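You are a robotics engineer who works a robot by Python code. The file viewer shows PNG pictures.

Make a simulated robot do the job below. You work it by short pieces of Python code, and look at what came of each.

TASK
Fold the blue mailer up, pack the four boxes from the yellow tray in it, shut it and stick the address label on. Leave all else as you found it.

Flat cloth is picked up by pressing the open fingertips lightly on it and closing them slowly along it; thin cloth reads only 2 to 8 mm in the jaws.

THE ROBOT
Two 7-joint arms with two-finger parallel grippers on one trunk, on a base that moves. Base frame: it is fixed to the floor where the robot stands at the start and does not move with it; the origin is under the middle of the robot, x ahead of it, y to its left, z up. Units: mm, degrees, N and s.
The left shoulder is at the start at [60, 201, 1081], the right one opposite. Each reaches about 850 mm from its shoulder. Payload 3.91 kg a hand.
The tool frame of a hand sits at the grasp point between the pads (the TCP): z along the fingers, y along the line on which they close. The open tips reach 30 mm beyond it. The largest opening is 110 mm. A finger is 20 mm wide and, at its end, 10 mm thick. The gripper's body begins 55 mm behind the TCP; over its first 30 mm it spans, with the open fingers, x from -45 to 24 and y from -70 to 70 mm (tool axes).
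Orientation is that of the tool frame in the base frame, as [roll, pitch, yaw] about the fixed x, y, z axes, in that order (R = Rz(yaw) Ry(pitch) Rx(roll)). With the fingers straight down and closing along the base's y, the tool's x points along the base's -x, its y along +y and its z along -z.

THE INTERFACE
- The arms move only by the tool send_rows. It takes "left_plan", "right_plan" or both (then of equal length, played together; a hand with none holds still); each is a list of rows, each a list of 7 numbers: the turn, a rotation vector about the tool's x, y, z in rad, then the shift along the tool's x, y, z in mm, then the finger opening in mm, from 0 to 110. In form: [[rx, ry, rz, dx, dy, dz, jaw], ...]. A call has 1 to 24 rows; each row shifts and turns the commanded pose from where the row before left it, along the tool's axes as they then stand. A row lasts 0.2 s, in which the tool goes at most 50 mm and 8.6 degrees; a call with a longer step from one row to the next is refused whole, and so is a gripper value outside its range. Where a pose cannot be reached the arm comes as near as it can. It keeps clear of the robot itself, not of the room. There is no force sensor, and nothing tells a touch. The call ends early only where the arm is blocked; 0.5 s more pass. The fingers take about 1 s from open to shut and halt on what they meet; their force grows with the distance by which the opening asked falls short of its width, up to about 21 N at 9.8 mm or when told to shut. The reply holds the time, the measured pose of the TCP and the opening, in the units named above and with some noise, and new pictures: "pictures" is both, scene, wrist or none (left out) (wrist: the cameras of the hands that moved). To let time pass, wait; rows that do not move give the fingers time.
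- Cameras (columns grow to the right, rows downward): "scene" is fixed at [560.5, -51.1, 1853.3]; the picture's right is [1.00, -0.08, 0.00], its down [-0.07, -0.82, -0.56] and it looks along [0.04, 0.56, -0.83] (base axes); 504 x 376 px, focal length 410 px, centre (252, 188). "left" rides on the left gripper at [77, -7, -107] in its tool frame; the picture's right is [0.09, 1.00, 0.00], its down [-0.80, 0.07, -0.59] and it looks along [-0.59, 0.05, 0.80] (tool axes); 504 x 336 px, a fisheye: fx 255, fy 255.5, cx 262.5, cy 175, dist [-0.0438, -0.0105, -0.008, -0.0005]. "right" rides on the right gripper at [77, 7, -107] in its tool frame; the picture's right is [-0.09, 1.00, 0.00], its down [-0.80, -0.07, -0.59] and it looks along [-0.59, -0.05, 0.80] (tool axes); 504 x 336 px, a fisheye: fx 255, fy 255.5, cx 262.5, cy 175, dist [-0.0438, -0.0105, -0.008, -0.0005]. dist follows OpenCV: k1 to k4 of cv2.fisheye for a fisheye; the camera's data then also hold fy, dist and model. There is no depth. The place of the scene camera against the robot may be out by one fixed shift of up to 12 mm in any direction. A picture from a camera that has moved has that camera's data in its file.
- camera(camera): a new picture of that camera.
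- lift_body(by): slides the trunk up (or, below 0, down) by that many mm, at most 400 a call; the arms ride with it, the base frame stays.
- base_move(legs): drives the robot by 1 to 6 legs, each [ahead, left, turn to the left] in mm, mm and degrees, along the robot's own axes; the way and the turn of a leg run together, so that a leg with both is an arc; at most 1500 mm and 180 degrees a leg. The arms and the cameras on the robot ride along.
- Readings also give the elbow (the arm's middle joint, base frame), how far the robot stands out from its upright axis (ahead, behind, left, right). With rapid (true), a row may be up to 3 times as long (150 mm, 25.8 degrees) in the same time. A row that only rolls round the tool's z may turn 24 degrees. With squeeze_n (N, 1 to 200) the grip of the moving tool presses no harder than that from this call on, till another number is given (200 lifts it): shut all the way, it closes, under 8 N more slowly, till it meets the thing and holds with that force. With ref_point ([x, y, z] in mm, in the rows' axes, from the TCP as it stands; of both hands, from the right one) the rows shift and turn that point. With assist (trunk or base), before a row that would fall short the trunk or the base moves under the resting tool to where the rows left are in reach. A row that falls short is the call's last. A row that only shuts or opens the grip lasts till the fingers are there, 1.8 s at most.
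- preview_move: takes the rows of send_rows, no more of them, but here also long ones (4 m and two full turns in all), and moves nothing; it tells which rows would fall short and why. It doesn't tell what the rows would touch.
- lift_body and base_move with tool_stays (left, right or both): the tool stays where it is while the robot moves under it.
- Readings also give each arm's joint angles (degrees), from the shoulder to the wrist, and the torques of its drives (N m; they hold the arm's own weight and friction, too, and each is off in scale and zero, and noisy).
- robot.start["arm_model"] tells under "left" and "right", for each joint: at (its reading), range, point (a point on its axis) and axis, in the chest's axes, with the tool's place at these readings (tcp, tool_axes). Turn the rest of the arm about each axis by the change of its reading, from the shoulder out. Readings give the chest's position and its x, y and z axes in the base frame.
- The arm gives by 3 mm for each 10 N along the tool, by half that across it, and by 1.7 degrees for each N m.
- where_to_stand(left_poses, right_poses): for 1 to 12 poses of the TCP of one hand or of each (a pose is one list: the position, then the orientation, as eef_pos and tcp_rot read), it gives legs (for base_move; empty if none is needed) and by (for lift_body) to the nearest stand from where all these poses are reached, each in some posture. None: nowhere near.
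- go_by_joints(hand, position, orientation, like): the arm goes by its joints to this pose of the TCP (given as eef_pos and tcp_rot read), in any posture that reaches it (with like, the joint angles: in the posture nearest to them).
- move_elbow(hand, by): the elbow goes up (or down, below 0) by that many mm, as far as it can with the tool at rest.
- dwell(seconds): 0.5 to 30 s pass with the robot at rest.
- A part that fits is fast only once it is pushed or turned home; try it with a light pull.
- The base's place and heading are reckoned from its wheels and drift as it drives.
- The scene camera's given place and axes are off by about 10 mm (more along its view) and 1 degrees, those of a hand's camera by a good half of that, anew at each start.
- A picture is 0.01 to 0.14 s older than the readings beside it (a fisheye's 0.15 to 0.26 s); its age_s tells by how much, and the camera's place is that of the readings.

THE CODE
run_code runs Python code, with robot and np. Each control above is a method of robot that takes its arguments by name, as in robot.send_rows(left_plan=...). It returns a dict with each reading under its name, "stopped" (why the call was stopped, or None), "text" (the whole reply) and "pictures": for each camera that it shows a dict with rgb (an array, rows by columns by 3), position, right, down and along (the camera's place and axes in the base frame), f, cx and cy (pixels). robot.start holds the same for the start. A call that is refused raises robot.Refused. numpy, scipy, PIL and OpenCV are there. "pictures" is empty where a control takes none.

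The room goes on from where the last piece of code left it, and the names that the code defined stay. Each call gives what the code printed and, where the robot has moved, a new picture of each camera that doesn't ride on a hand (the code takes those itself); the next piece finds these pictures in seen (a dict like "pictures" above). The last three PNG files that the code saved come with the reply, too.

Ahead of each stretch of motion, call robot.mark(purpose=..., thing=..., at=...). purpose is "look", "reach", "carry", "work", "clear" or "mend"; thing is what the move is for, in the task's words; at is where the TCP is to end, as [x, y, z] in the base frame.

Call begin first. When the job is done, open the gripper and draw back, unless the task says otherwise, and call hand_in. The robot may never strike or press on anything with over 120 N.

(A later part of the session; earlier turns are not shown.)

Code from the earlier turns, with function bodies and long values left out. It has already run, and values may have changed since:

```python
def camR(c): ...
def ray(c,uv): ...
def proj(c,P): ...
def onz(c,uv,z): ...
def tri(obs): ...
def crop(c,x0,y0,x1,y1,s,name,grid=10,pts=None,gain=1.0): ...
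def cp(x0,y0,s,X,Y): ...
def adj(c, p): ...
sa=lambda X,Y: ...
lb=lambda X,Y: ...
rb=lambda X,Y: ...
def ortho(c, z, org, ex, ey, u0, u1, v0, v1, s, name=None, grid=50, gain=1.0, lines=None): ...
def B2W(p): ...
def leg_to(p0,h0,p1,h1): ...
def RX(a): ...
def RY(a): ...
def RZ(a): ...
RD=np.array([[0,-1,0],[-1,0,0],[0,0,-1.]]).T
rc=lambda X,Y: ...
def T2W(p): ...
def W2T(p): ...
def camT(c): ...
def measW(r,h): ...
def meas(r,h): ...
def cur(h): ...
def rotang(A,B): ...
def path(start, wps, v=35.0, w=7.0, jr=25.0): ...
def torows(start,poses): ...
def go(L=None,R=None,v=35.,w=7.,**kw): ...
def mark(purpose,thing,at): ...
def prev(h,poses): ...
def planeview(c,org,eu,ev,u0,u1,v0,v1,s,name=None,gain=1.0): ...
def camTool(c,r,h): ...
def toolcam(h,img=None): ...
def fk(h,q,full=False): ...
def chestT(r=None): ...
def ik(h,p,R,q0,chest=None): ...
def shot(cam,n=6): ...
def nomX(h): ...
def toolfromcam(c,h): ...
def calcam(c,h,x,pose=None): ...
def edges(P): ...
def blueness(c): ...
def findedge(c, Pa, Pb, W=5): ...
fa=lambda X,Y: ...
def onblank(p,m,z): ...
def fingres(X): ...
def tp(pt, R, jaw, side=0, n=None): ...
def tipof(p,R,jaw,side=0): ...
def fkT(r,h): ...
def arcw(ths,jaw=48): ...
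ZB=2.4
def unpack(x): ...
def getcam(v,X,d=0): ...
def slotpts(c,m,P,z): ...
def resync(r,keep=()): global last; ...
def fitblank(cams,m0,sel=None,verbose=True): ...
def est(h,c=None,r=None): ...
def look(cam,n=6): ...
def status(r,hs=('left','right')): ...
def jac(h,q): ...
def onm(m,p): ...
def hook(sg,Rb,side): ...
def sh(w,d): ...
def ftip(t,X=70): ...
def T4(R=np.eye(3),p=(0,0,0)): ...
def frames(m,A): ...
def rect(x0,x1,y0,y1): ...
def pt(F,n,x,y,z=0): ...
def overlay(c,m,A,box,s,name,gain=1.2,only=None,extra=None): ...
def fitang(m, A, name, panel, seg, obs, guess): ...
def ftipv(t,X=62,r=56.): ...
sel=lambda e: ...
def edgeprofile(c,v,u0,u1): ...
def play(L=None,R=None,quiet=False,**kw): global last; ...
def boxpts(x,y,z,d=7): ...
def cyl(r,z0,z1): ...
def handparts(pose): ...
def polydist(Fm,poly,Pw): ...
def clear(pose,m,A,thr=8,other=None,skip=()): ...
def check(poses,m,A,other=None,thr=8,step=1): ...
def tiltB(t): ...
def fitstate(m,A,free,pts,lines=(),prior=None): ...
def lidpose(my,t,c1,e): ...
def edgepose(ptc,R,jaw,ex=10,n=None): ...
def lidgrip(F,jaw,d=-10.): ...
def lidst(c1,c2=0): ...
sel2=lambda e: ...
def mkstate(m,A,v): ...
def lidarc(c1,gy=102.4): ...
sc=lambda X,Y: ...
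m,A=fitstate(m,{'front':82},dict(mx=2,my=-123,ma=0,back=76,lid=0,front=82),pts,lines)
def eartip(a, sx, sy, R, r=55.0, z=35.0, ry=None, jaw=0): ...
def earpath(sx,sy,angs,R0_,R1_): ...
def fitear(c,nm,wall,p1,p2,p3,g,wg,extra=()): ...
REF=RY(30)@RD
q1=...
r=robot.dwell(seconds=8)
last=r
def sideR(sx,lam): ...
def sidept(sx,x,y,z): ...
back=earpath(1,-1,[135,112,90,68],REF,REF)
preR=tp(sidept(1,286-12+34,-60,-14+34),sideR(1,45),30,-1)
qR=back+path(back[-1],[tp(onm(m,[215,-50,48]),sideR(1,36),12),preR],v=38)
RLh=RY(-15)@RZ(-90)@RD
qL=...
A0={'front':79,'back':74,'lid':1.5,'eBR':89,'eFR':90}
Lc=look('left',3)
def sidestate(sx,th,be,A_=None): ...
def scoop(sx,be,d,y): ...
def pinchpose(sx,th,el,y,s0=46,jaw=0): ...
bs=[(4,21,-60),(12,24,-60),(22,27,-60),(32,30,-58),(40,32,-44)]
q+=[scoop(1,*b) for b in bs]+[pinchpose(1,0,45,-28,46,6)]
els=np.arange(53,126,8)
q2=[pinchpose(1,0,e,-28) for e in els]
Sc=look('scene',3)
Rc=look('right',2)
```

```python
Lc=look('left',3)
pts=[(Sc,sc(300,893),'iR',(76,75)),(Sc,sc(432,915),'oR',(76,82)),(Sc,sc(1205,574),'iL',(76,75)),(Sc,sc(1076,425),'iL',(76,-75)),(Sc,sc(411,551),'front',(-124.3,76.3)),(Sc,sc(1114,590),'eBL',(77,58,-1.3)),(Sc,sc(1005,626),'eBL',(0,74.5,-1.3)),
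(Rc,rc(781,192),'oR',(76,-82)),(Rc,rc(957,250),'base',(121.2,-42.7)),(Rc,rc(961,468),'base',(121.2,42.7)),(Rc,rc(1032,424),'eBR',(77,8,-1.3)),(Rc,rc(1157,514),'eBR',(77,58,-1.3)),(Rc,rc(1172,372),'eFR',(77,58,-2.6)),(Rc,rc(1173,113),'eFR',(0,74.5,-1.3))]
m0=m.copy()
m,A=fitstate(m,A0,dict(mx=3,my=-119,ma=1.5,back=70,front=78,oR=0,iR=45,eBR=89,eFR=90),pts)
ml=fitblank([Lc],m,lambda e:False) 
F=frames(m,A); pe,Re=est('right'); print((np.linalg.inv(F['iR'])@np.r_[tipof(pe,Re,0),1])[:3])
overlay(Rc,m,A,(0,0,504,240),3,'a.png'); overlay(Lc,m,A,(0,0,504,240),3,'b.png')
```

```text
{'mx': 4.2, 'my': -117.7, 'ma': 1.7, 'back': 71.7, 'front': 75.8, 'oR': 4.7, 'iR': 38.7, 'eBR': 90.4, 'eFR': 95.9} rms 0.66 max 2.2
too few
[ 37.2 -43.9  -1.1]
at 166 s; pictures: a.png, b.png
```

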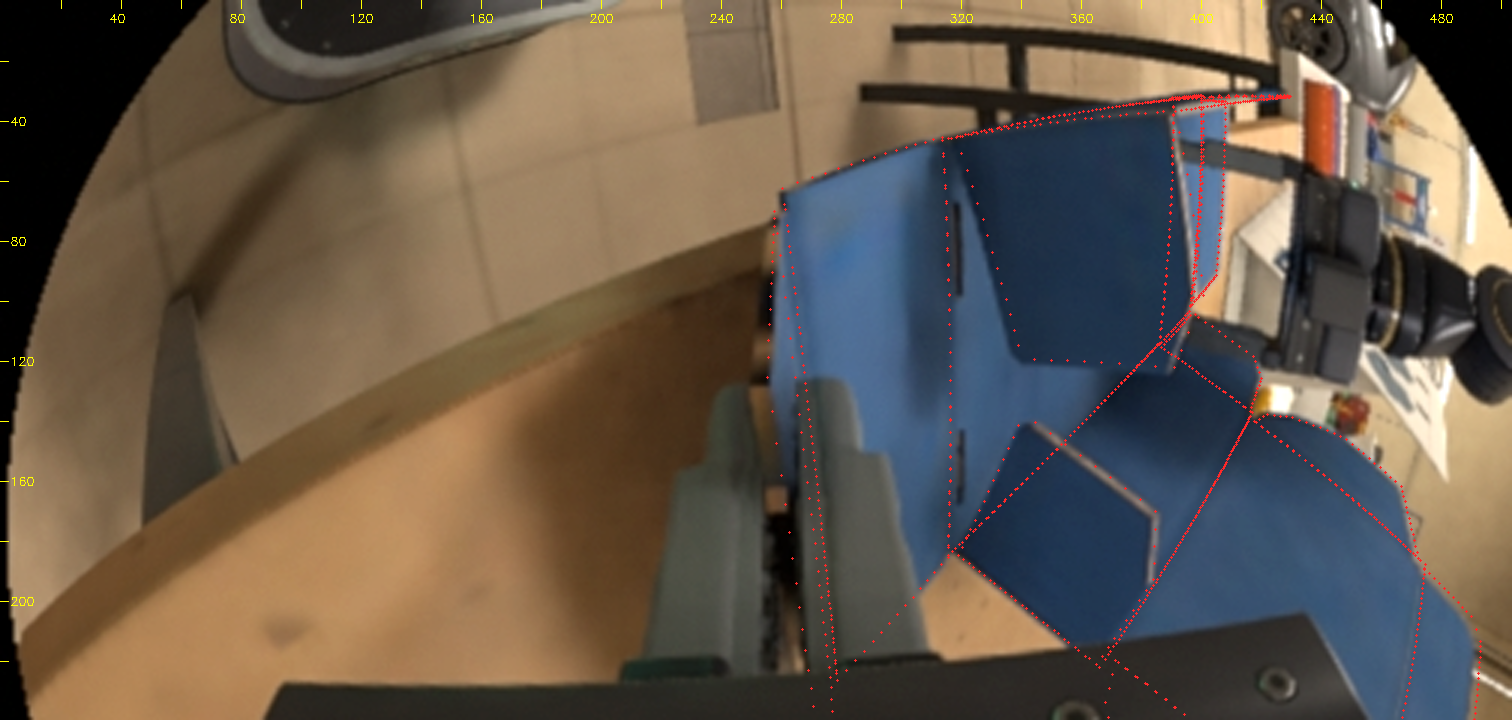

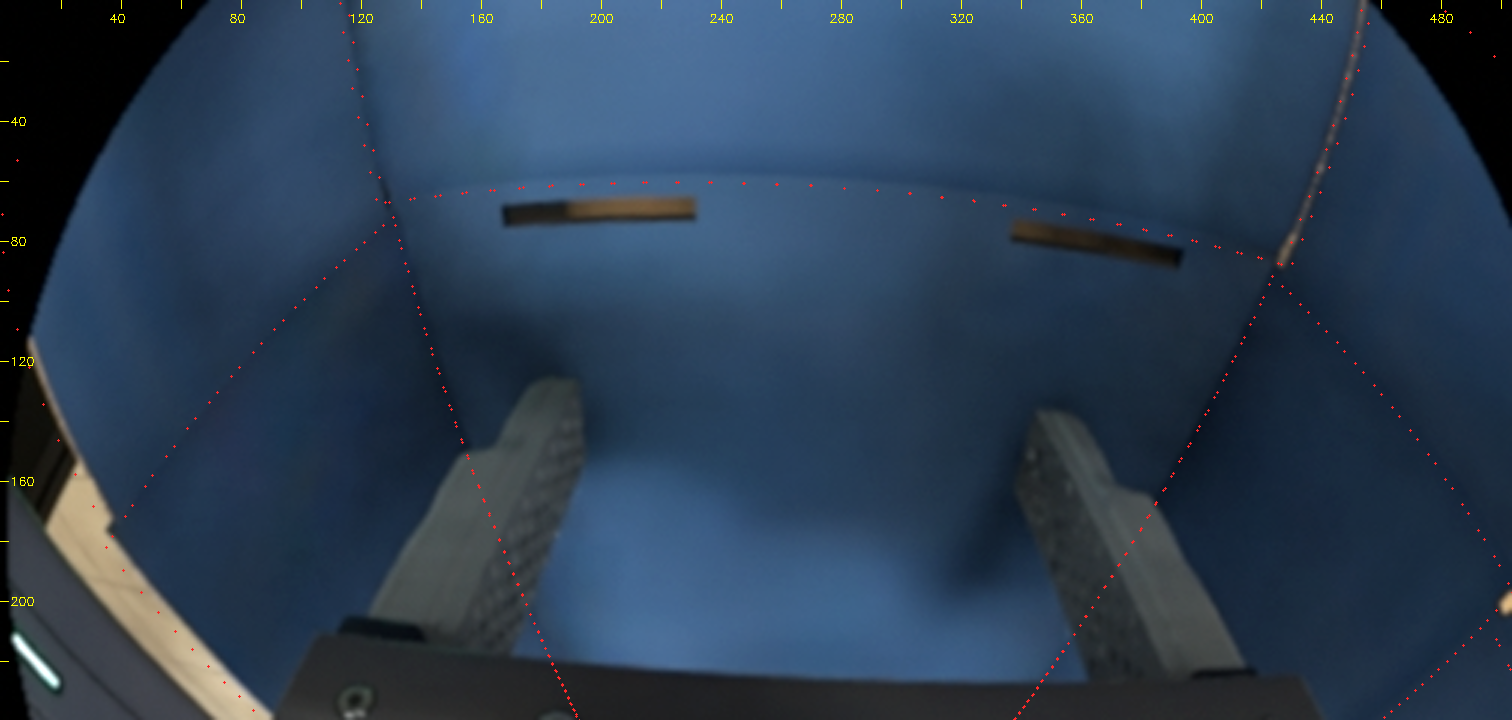

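```python
import inspect
Sc=look('scene'); Lc=look('left'); Rc=look('right')
overlay(Sc,m,A,(90,20,330,220),4,'s.png')
overlay(Lc,m,A,(0,0,504,336),2,'l.png')
overlay(Rc,m,A,(0,0,504,336),2,'r.png')
```

```text
at 166 s; pictures: s.png, l.png, r.png
```

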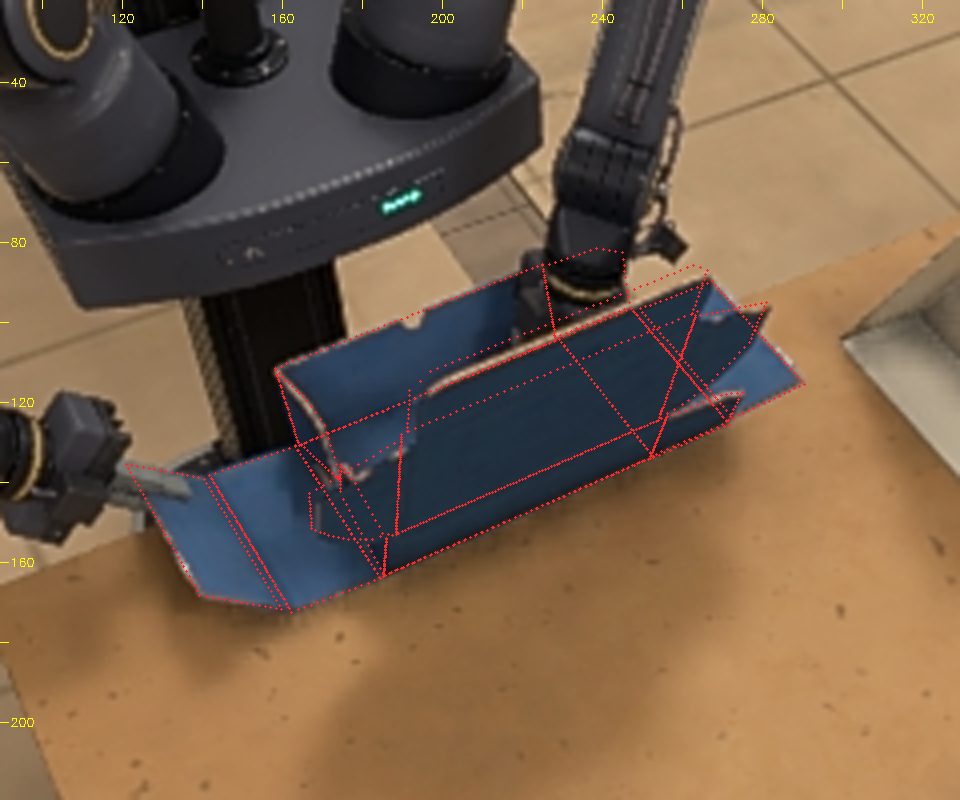

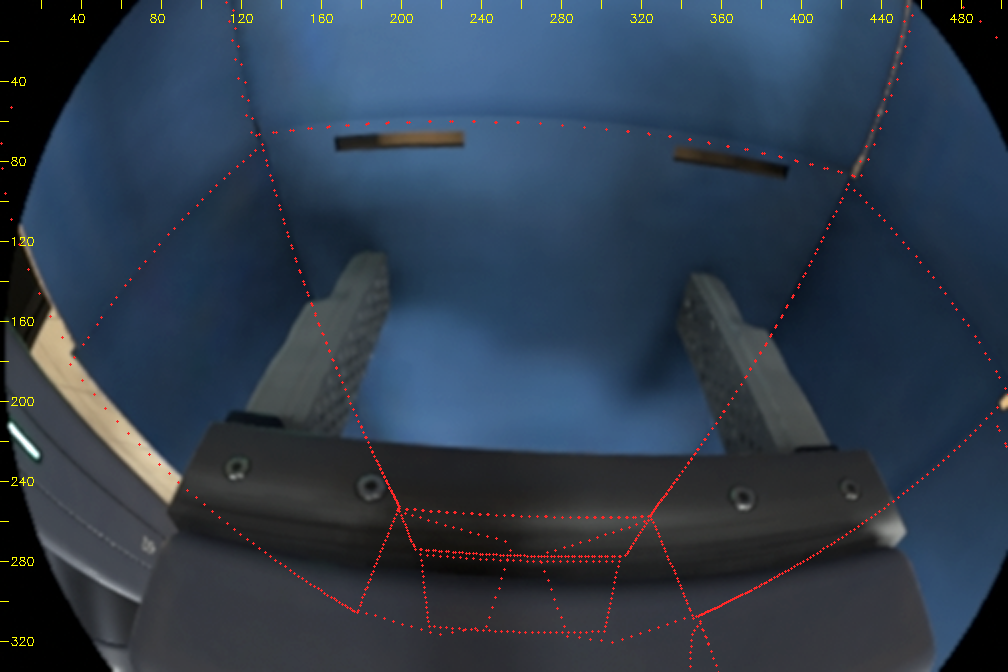

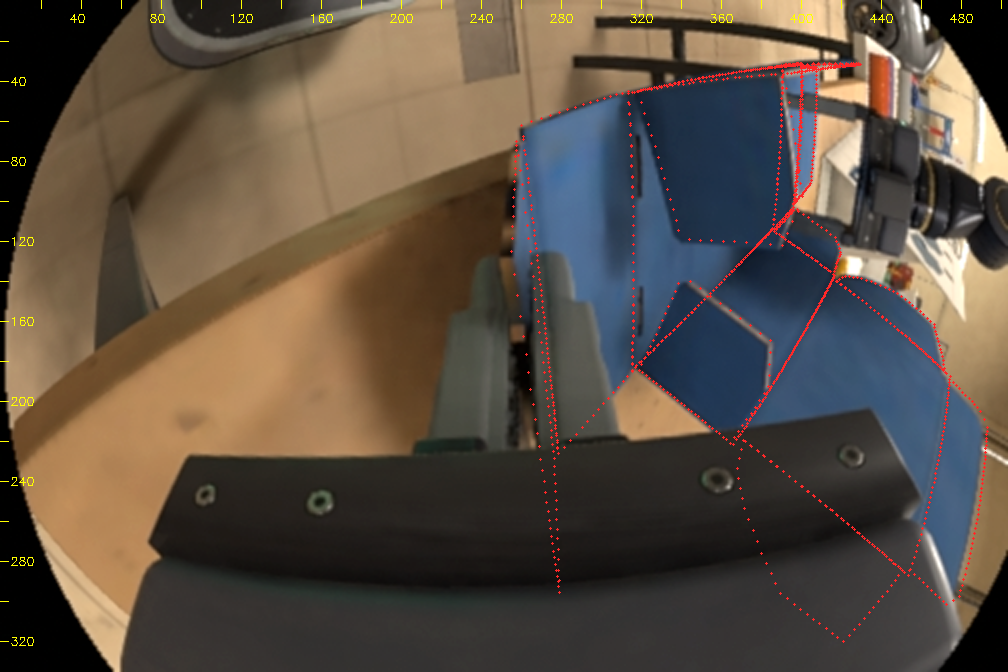

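```python
A0=dict(A); A0.pop('oR'); A0.pop('iR')
F=frames(m,A); pm,Rm=est('right'); tipm=pm+30*Rm[:,2]
print(np.linalg.inv(F['iR'])@np.r_[tipm,1], np.linalg.inv(F['iR'])@np.r_[cur('right')[0]+30*cur('right')[1][:,2],1])
els=np.linspace(50,125,13); ths=np.interp(els,[45,80,125],[4.5,3,3])
q2=[pinchpose(1,t,e,-44,38,0) for t,e in zip(ths,els)]
print(cur('right')[0],q2[0][0],q2[-1][0])
check(q2,m,[sidestate(1,t,e-t) for t,e in zip(ths,els)],other=[cur('left')],thr=12)
prev('right',q2)
ths2=np.linspace(3,62,9)[1:]; els2=np.interp(ths2,[3,62],[125,116])
q3=[pinchpose(1,t,e,-44,38,0) for t,e in zip(ths2,els2)]
check(q3,m,[sidestate(1,t,e-t) for t,e in zip(ths2,els2)],other=[cur('left')],thr=12)
prev('right',q2+q3)
```

```text
[ 37.2 -43.9  -1.1   1. ] [ 39.9 -45.1  -3.1   1. ]
[ 266.9 -155.8   57.7] [ 259.2 -154.    62.3] [ 173.7 -156.6   68.7]
0 ['f+-iR 0', 'f--iR 0']
1 ['f+-iR 0', 'f--iR 0']
2 ['f+-iR 0', 'f--iR 0']
3 ['f+-iR 0', 'f--iR 0']
4 ['f+-iR 0', 'f--iR 0']
5 ['f+-iR 0', 'f--iR 0']
6 ['f+-iR 0', 'f--iR 0']
7 ['f+-iR 0', 'f--iR 0']
8 ['f+-iR 0', 'f--iR 0']
9 ['f+-iR 0', 'f--iR 0']
10 ['f+-iR 0', 'f--iR 0']
11 ['f+-iR 0', 'f--iR 0']
12 ['f+-iR 0', 'f--iR 0']
right preview: every row is in reach
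0 ['f+-iR 0', 'f--iR 0']
1 ['f+-iR 0', 'f--iR 0']
2 ['f+-iR 0', 'f--iR 0']
3 ['f+-iR 0', 'f--iR 0']
4 ['f+-iR 0', 'f--iR 0']
5 ['f+-iR 0', 'f--iR 0']
6 ['f+-iR 0', 'f--iR 0']
7 ['f+-iR 0', 'f--iR 0']
right preview: every row is in reach
at 166 s; pictures: scene
```

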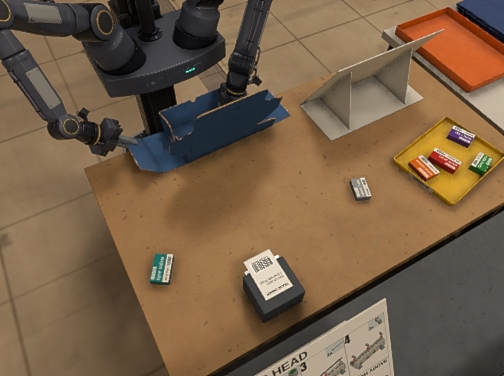

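```python
mark('work','right inner wall of the blue mailer',q2[-1][0])
r=play(R=q2)
Sc=look('scene'); Rc=look('right'); Lc=look('left')
A=sidestate(1,3,122)
overlay(Sc,m,A,(90,20,330,220),4,'s.png')
overlay(Lc,m,A,(0,0,504,336),2,'l.png')
overlay(Rc,m,A,(0,0,504,336),2,'r.png')
```

```text
right cmd [ 173.7 -156.6   68.7] err [ 0.8 -0.2 -0.2] rot [-0.1 -1.1 -0.2] jaw 3.0 q [-54  61 -37 115 -27  41  50] tq [-7.12, -11.15, 0.61, -3.8, 0.38, -1.02, 0.01]
at 169 s; pictures: scene, s.png, l.png, r.png
```

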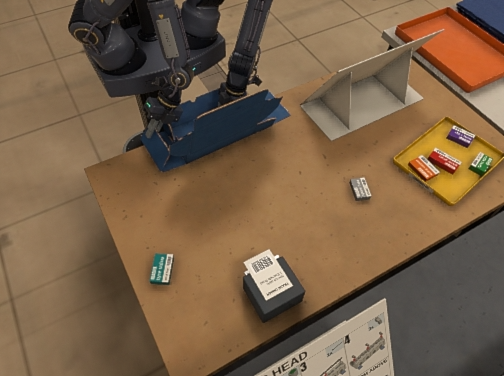

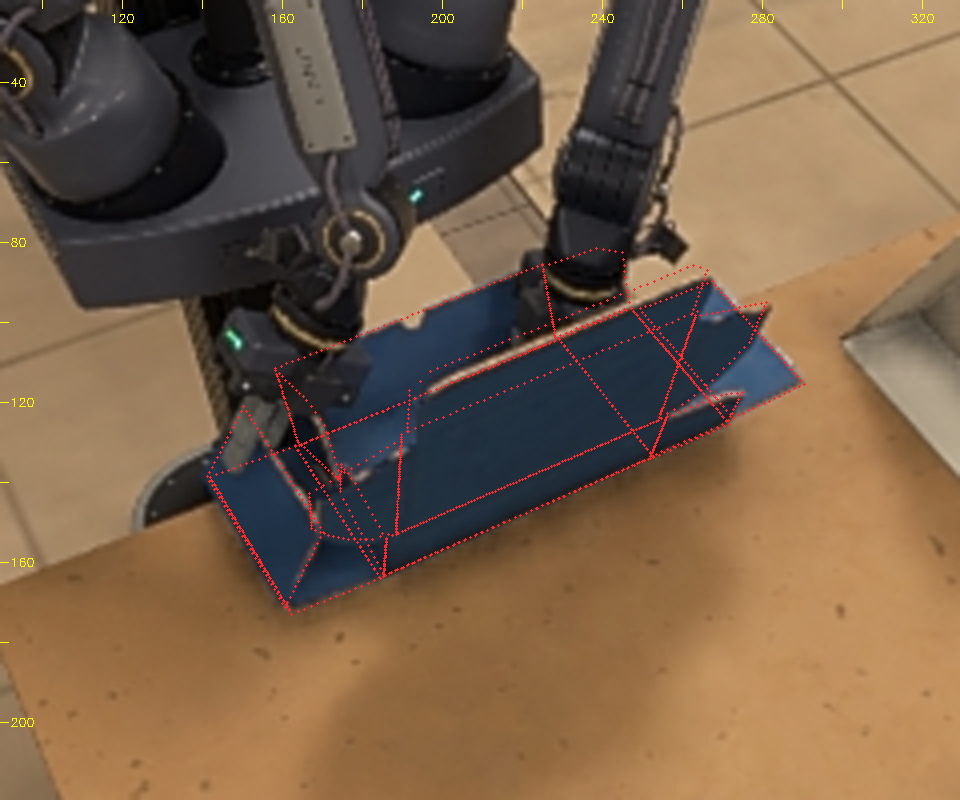

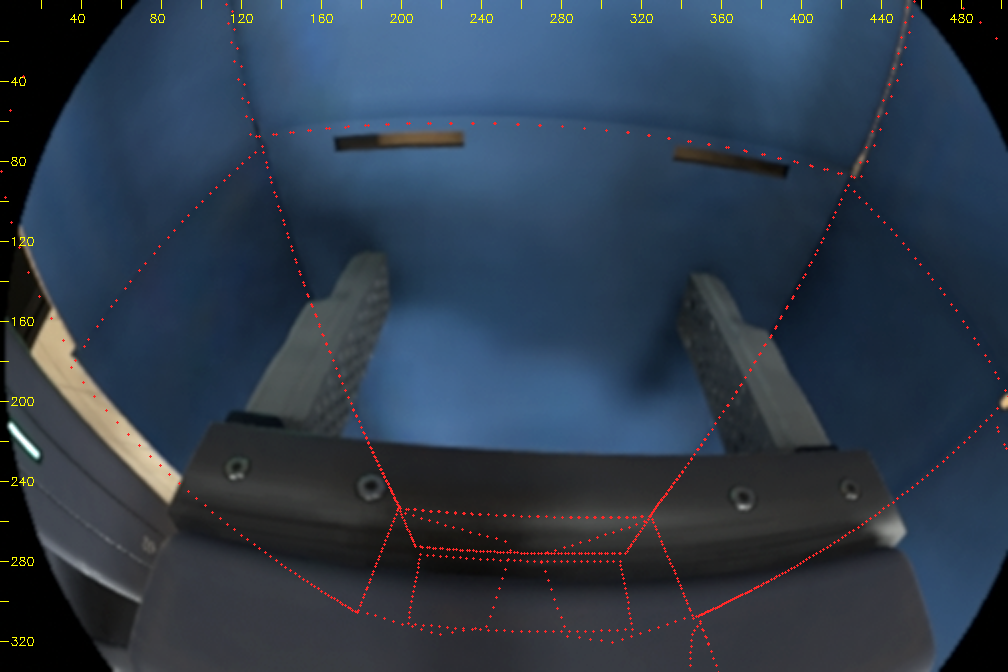

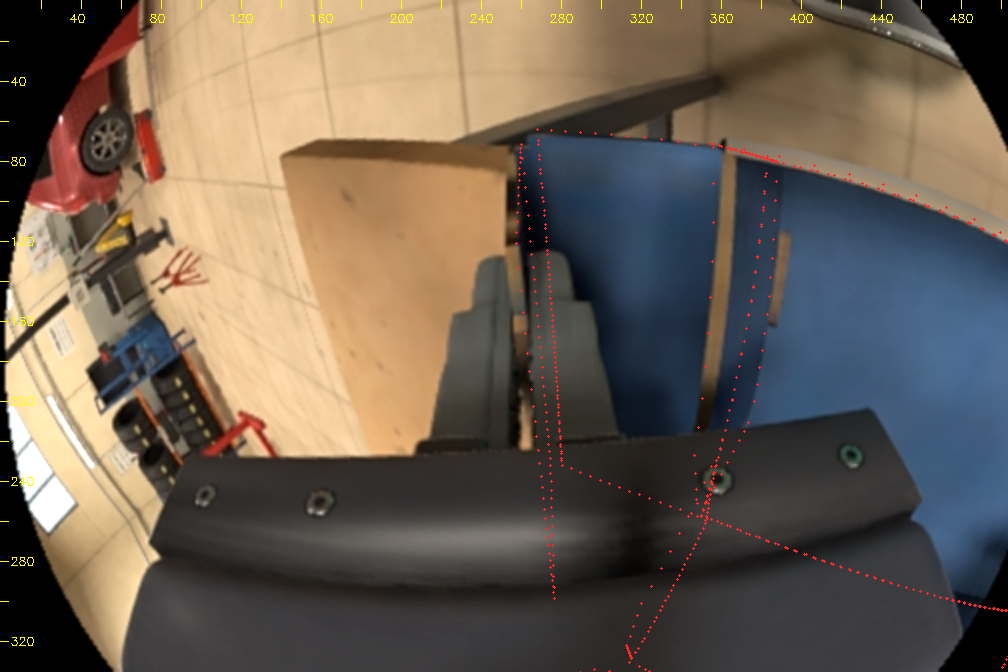

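```python
ths2=np.linspace(3,72,11)[1:]; els2=np.interp(ths2,[3,72],[125,124])
q3=[pinchpose(1,t,e,-44,38,0) for t,e in zip(ths2,els2)]
check(q3,m,[sidestate(1,t,e-t) for t,e in zip(ths2,els2)],other=[cur('left')],thr=10)
from scipy.spatial import cKDTree
print(cKDTree(np.vstack(list(handparts(cur('left')).values()))).query(np.vstack(list(handparts(q3[-1]).values())))[0].min())
prev('right',q3)
print(last['left_elbow'] if 'left_elbow' in last else [k for k in last.keys()])
print(W2T(np.array(last['right_elbow'])) if 'right_elbow' in last else None)
```

```text
0 ['f+-iR 0', 'f--iR 0']
1 ['f+-iR 0', 'f--iR 0']
2 ['f+-iR 0', 'f--iR 0']
3 ['f+-iR 0', 'f--iR 0']
4 ['f+-iR 0', 'f--iR 0']
5 ['f+-iR 0', 'f--iR 0']
6 ['f+-iR 0', 'f--iR 0']
7 ['f+-iR 0', 'f--iR 0']
8 ['f+-iR 0', 'f--iR 0']
9 ['f+-iR 0', 'f--iR 0']
45.01449397293202
right preview: every row is in reach
[737.2, 1126.6, 1283.5]
[  49.6 -294.7  515.4]
at 169 s; pictures: scene
```

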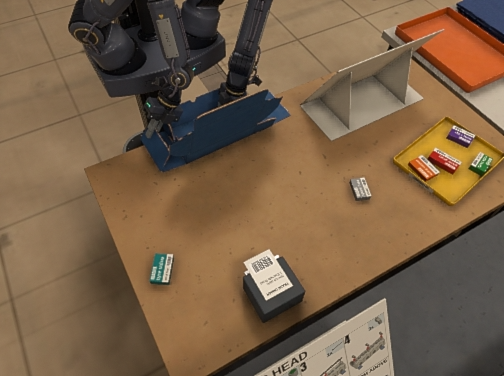

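```python
print(W2T(np.array(last['left_elbow'])))
els2=np.interp(ths2,[3,72],[125,122])
q3=[pinchpose(1,t,e,-44,38,0) for t,e in zip(ths2,els2)]
last=robot.dwell(seconds=4)
mark('work','right side wall of the blue mailer',q3[-1][0])
r=play(R=q3)
Sc=look('scene'); Rc=look('right'); Lc=look('left')
A=sidestate(1,72,50)
overlay(Sc,m,A,(90,20,330,220),4,'s.png')
overlay(Lc,m,A,(0,0,504,336),2,'l.png')
overlay(Rc,m,A,(0,0,504,336),2,'r.png')
```

```text
[-292.4 -222.3  482.5]
right cmd [ 120.7 -158.2  139.5] err [-1.2 -0.1 -1.1] rot [-0.3  0.1  0.1] jaw 2.9 q [-59  50 -34 111 -22  55  46] tq [-4.92, -10.46, -1.43, -5.84, -0.74, -0.05, 0.02]
at 176 s; pictures: scene, s.png, l.png, r.png
```

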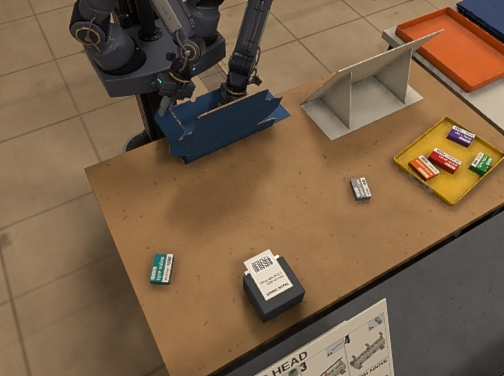

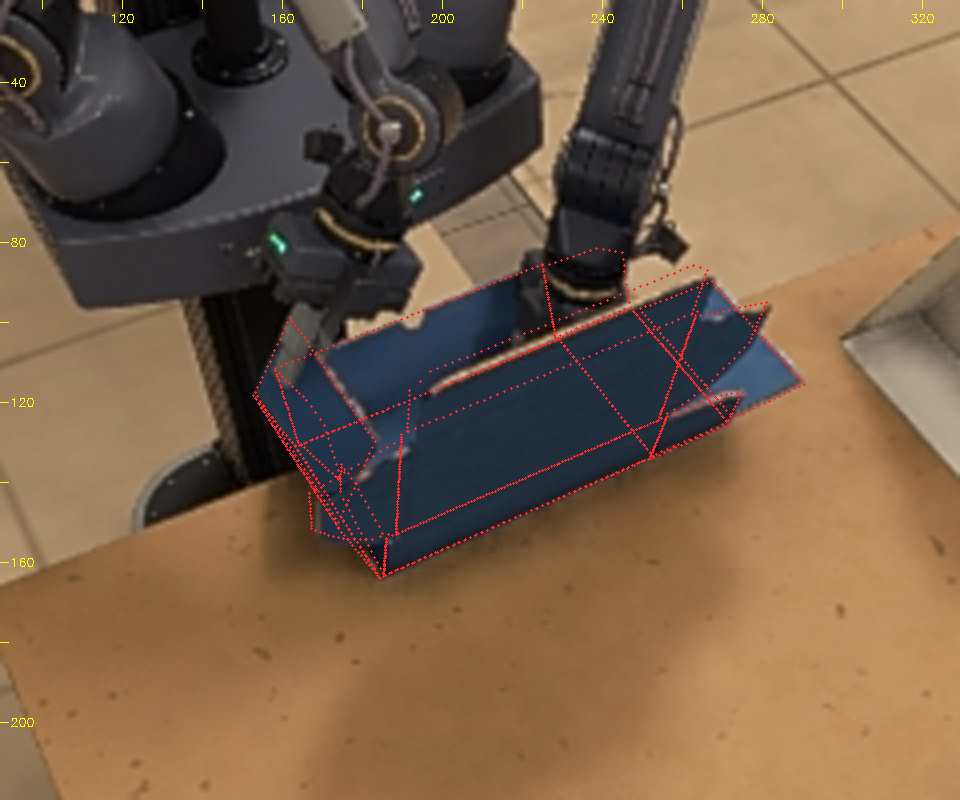

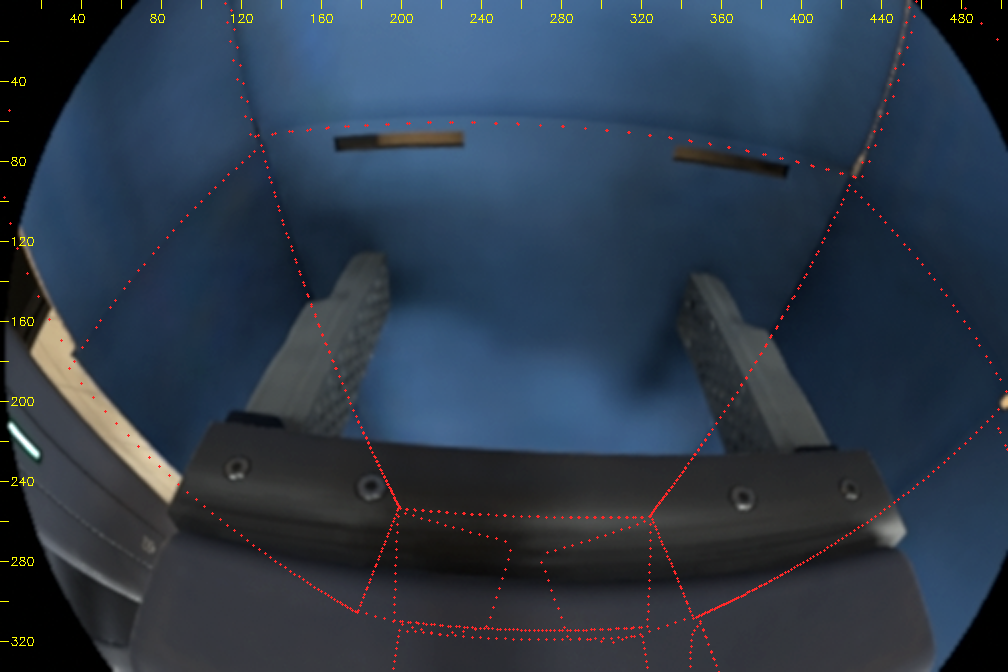

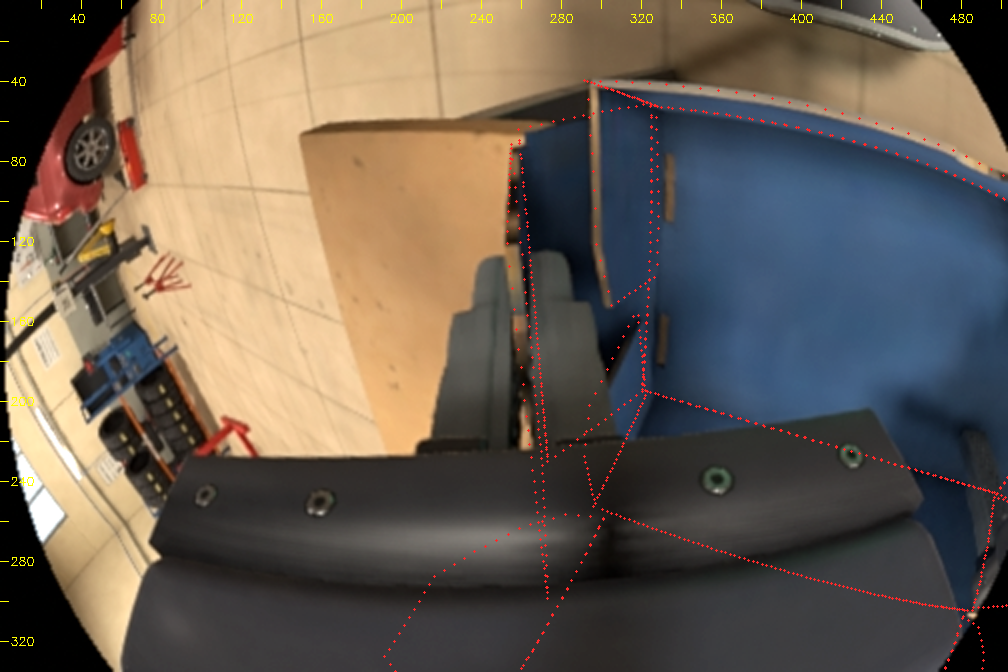

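```python
def strad(sx,ox,oz,lam,j,y=0,n=None):   # outer pad tip at (ox,oz)
    return tp(sidept(sx,ox,y,oz),sideR(sx,lam),j,-sx,n)
p1=pinchpose(1,54,113,-36,42,45)
w=[p1+(3,),strad(1,218,86,15,110,-5)]
q=path(cur('right'),w)
print(len(q))
for th,be in((38,58),(38,72),(45,58),(45,72)):
    print(th,be); check(q[3:],m,sidestate(1,th,be),other=[cur('left')],thr=6)
prev('right',q)
```

```text
9
38 58
0 ['f--iR 0']
1 ['f--iR 5']
38 72
45 58
45 72
right preview: every row is in reach
at 176 s; pictures: scene
```

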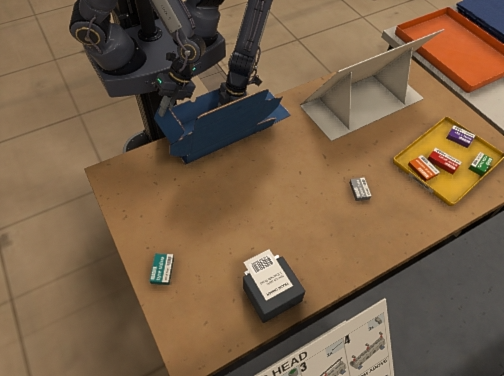

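```python
mark('reach','right side wall of the blue mailer',q[-1][0])
r=play(R=q,squeeze_n=200)
Sc=look('scene'); Rc=look('right'); Lc=look('left')
A=sidestate(1,42,66)
overlay(Sc,m,A,(90,20,330,220),4,'s.png')
overlay(Rc,m,A,(0,0,504,336),2,'r.png')
```

```text
right cmd [ 176.9 -117.5  129.2] err [ 0.4  2.2 -0.1] rot [ 0.  -0.2  0.2] jaw 109.7 q [-10  29 -13 114   2  38  -3] tq [-5.29, -8.34, 1.0, -4.24, 0.18, 0.14, -0.03]
at 179 s; pictures: scene, s.png, r.png
```

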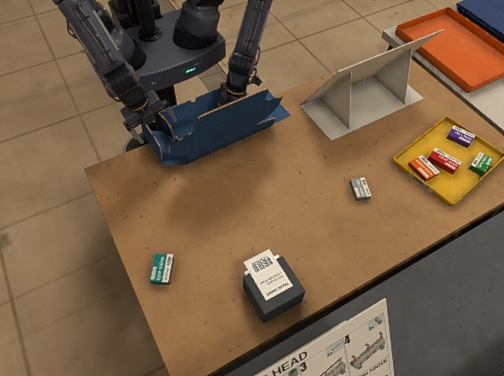

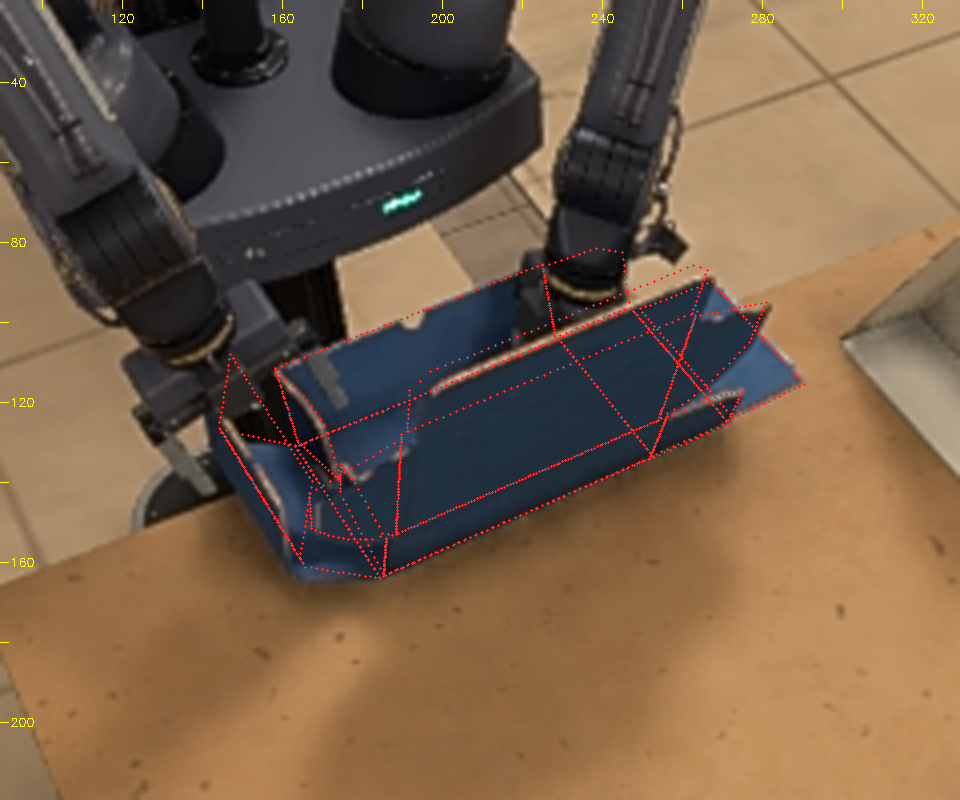

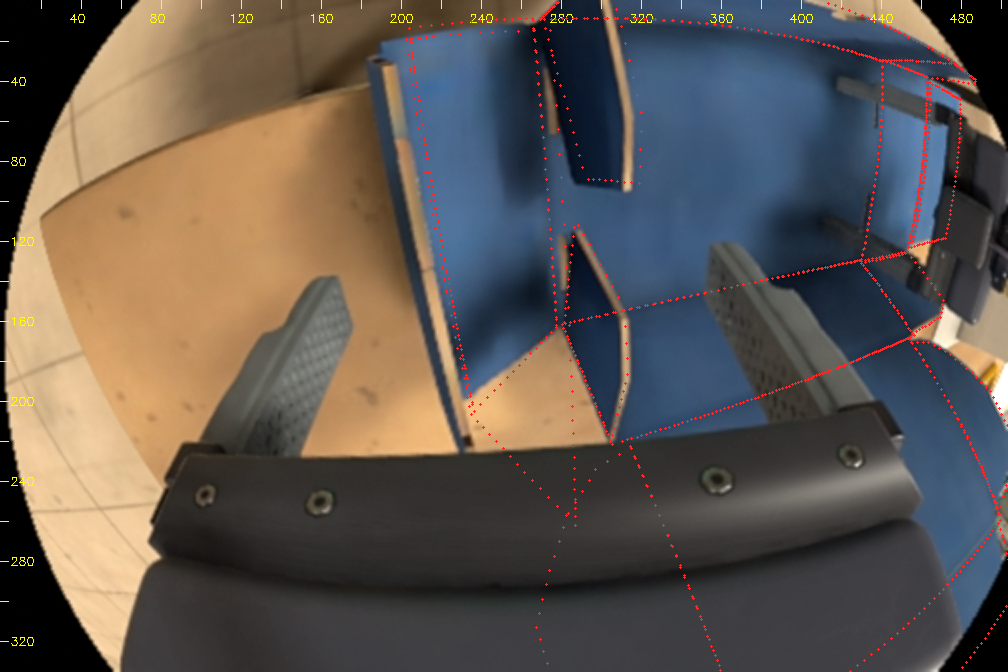

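```python
print(Sc['position'],Rc['position'])
crop(Sc,125,95,205,175,12,'s.png',gain=1.5)
crop(Rc,160,0,340,240,5,'r.png',gain=1.3)
```

```text
[ 354.2  764.6 1041.7] [ 199.5 -186.6  227.4]
at 179 s; pictures: s.png, r.png
```

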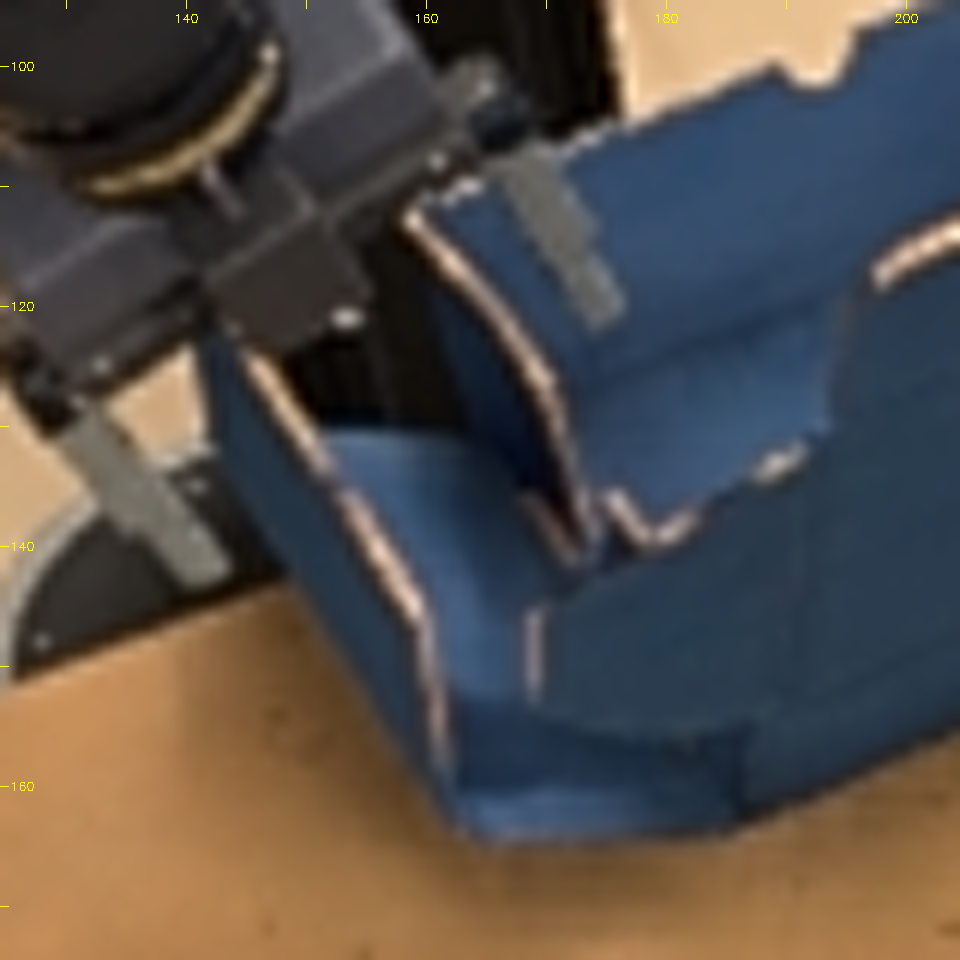

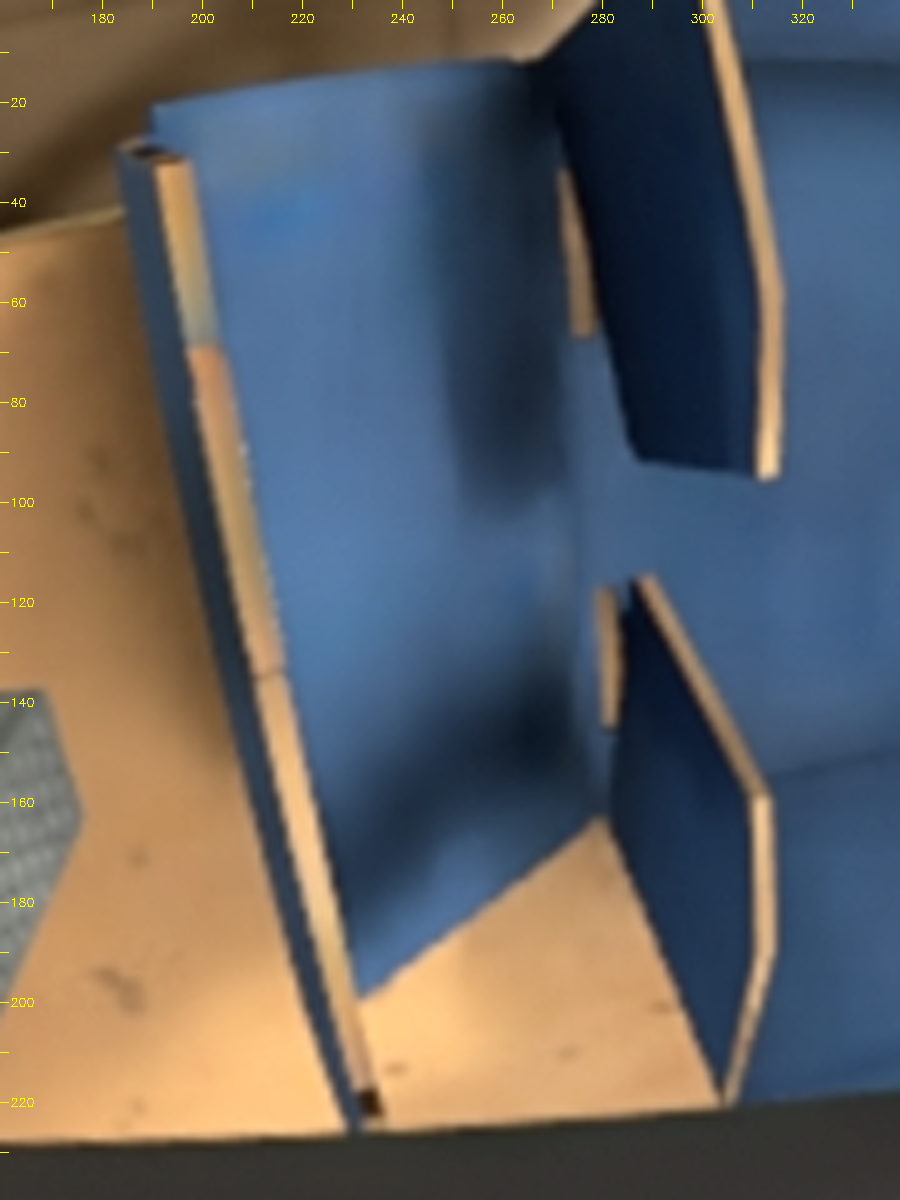

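```python
c1=lambda X,Y:cp(160,0,5,X,Y); c2=lambda X,Y:cp(125,95,12,X,Y)
pts=[(Rc,c1(153,106),'oR',(76,82)),(Rc,c1(175,162),'iR',(76,-75)),]
pts=[(Rc,c1(153,106),'oR',(76,-82)),(Rc,c1(175,162),'iR',(76,-75,-1.3)),(Rc,c1(535,62),'oR',(0,-82)),(Rc,c1(598,820),'oR',(0,82)),
     (Sc,c2(455,828),'oR',(76,82)),(Sc,c2(425,622),'iR',(76,75,-1.3)),(Sc,c2(742,832),'oR',(0,82)),
     (Rc,c1(768,478),'eFR',(77,58)),(Rc,c1(640,458),'eFR',(77,8)),(Rc,c1(645,578),'eBR',(77,8)),(Rc,c1(762,798),'eBR',(77,58))]
lines=[(Rc,c1(345,1000),'iR',(76,-75,-1.3),(76,75,-1.3)),(Sc,c2(300,425),'iR',(76,-75,-1.3),(76,75,-1.3))]
m1,A1=fitstate(m,A,dict(mx=m[0],my=m[1],ma=m[2],oR=25,iR=65,front=76,back=72,eFR=95,eBR=90),pts,lines,prior=dict(mx=2,my=2,ma=1))
overlay(Sc,m1,A1,(90,20,330,220),4,'s.png')
overlay(Rc,m1,A1,(0,0,504,336),2,'r.png')
```

```text
{'mx': 3.5, 'my': -117.5, 'ma': 2.4, 'oR': 29.9, 'iR': 64.7, 'front': 75.9, 'back': 70.7, 'eFR': 91.5, 'eBR': 89.2} rms 1.01 max 5.3
at 179 s; pictures: s.png, r.png
```

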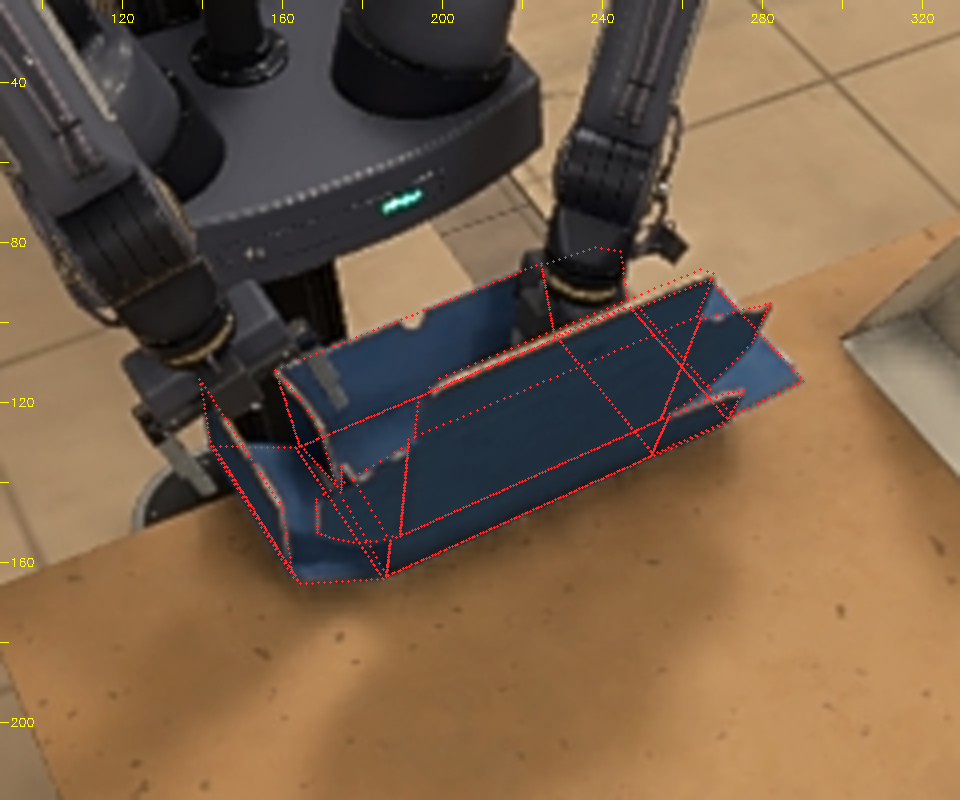

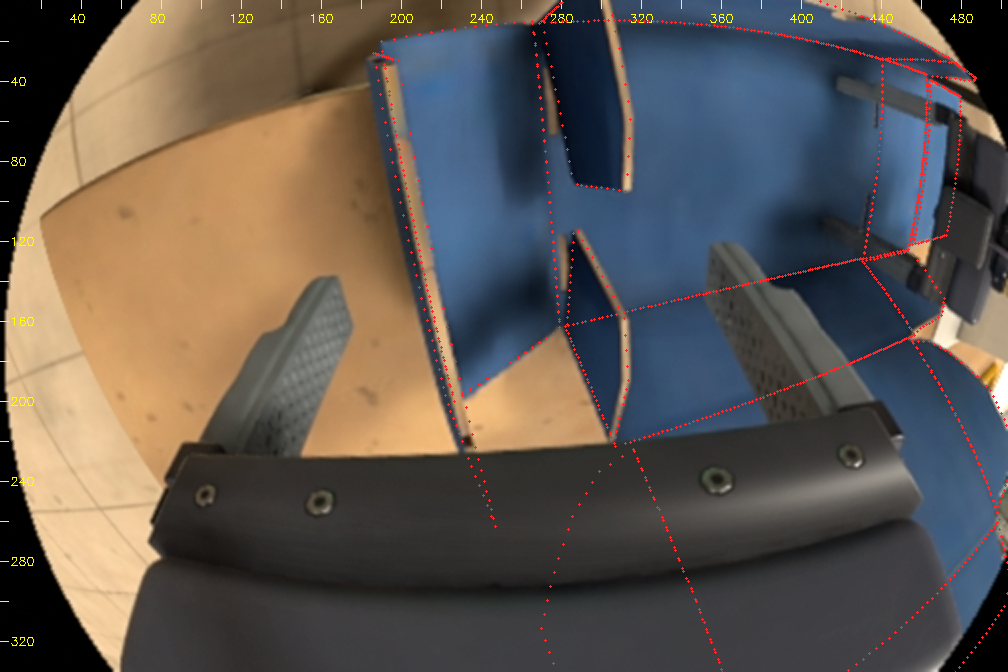

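```python
m,A=m1,A1; m[2]=2.2
A0={k:v for k,v in A.items() if k not in('oR','iR')}
def push1(sx,th,lam,ov,j=110,y=0,gap=0):
    t=np.radians(th); l=np.radians(lam); u=np.array([np.cos(t),np.sin(t)]); n=np.array([np.sin(t),-np.cos(t)]); h=np.array([127.5,ZB])
    p=h+76*u+2.6*n+ov*np.array([-np.sin(l),-np.cos(l)]) if th+lam<90 else h+(76-ov)*u+2.6*n
    p=p+gap*np.array([np.cos(l),-np.sin(l)])
    return strad(sx,p[0],p[1],lam,j,y)
w=[push1(1,30,36,11,gap=8)]
qa=path(cur('right'),w)
ths=np.linspace(34,90,9)
qb=[push1(1,t,np.interp(t,[34,90],[37,48]),np.interp(t,[34,90],[13,20])) for t in ths]
check(qa,m,A,other=[cur('left')],thr=7); print('--')
check(qb,m,[sidestate(1,t,65) for t in ths],other=[cur('left')],thr=7)
prev('right',qa+qb); print(ZB,len(qa))
```

```text
2 ['f--oR 6', 'f--sR 5', 'f--iR 5']
--
0 ['f--oR 0', 'f--sR 1', 'f--iR 2']
1 ['f--oR 0', 'f--sR 1', 'f--iR 3']
2 ['f--oR 0', 'f--sR 1', 'f--iR 5']
3 ['f--oR 0', 'f--sR 2']
4 ['f--oR 0', 'f--sR 5']
5 ['f--oR 0']
6 ['f--oR 0']
7 ['f--oR 0']
8 ['f--oR 0']
right preview: every row is in reach
2.4 4
at 179 s; pictures: scene
```

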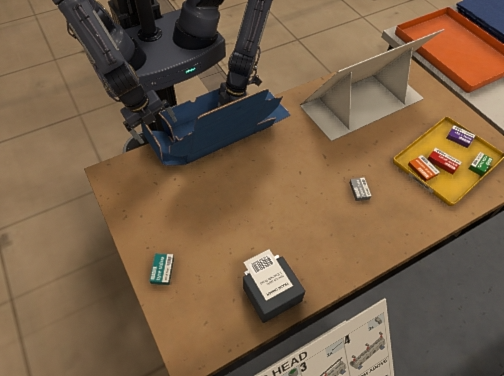

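```python
mark('work','right side wall of the blue mailer',qb[-1][0])
r=play(R=qa+qb)
Sc=look('scene'); Rc=look('right'); Lc=look('left')
A=sidestate(1,90,65)
overlay(Sc,m,A,(125,80,245,180),8,'s.png',gain=1.4)
overlay(Rc,m,A,(0,0,504,336),2,'r.png')
```

```text
right cmd [ 119.  -113.1  119.3] err [1.5 2.1 0.8] rot [-0.2 -0.1  0. ] jaw 110.1 q [ 21  38  13 112  30  41 -35] tq [-6.28, -10.25, 2.57, -2.65, 0.53, 0.75, 0.05]
at 182 s; pictures: scene, s.png, r.png
```

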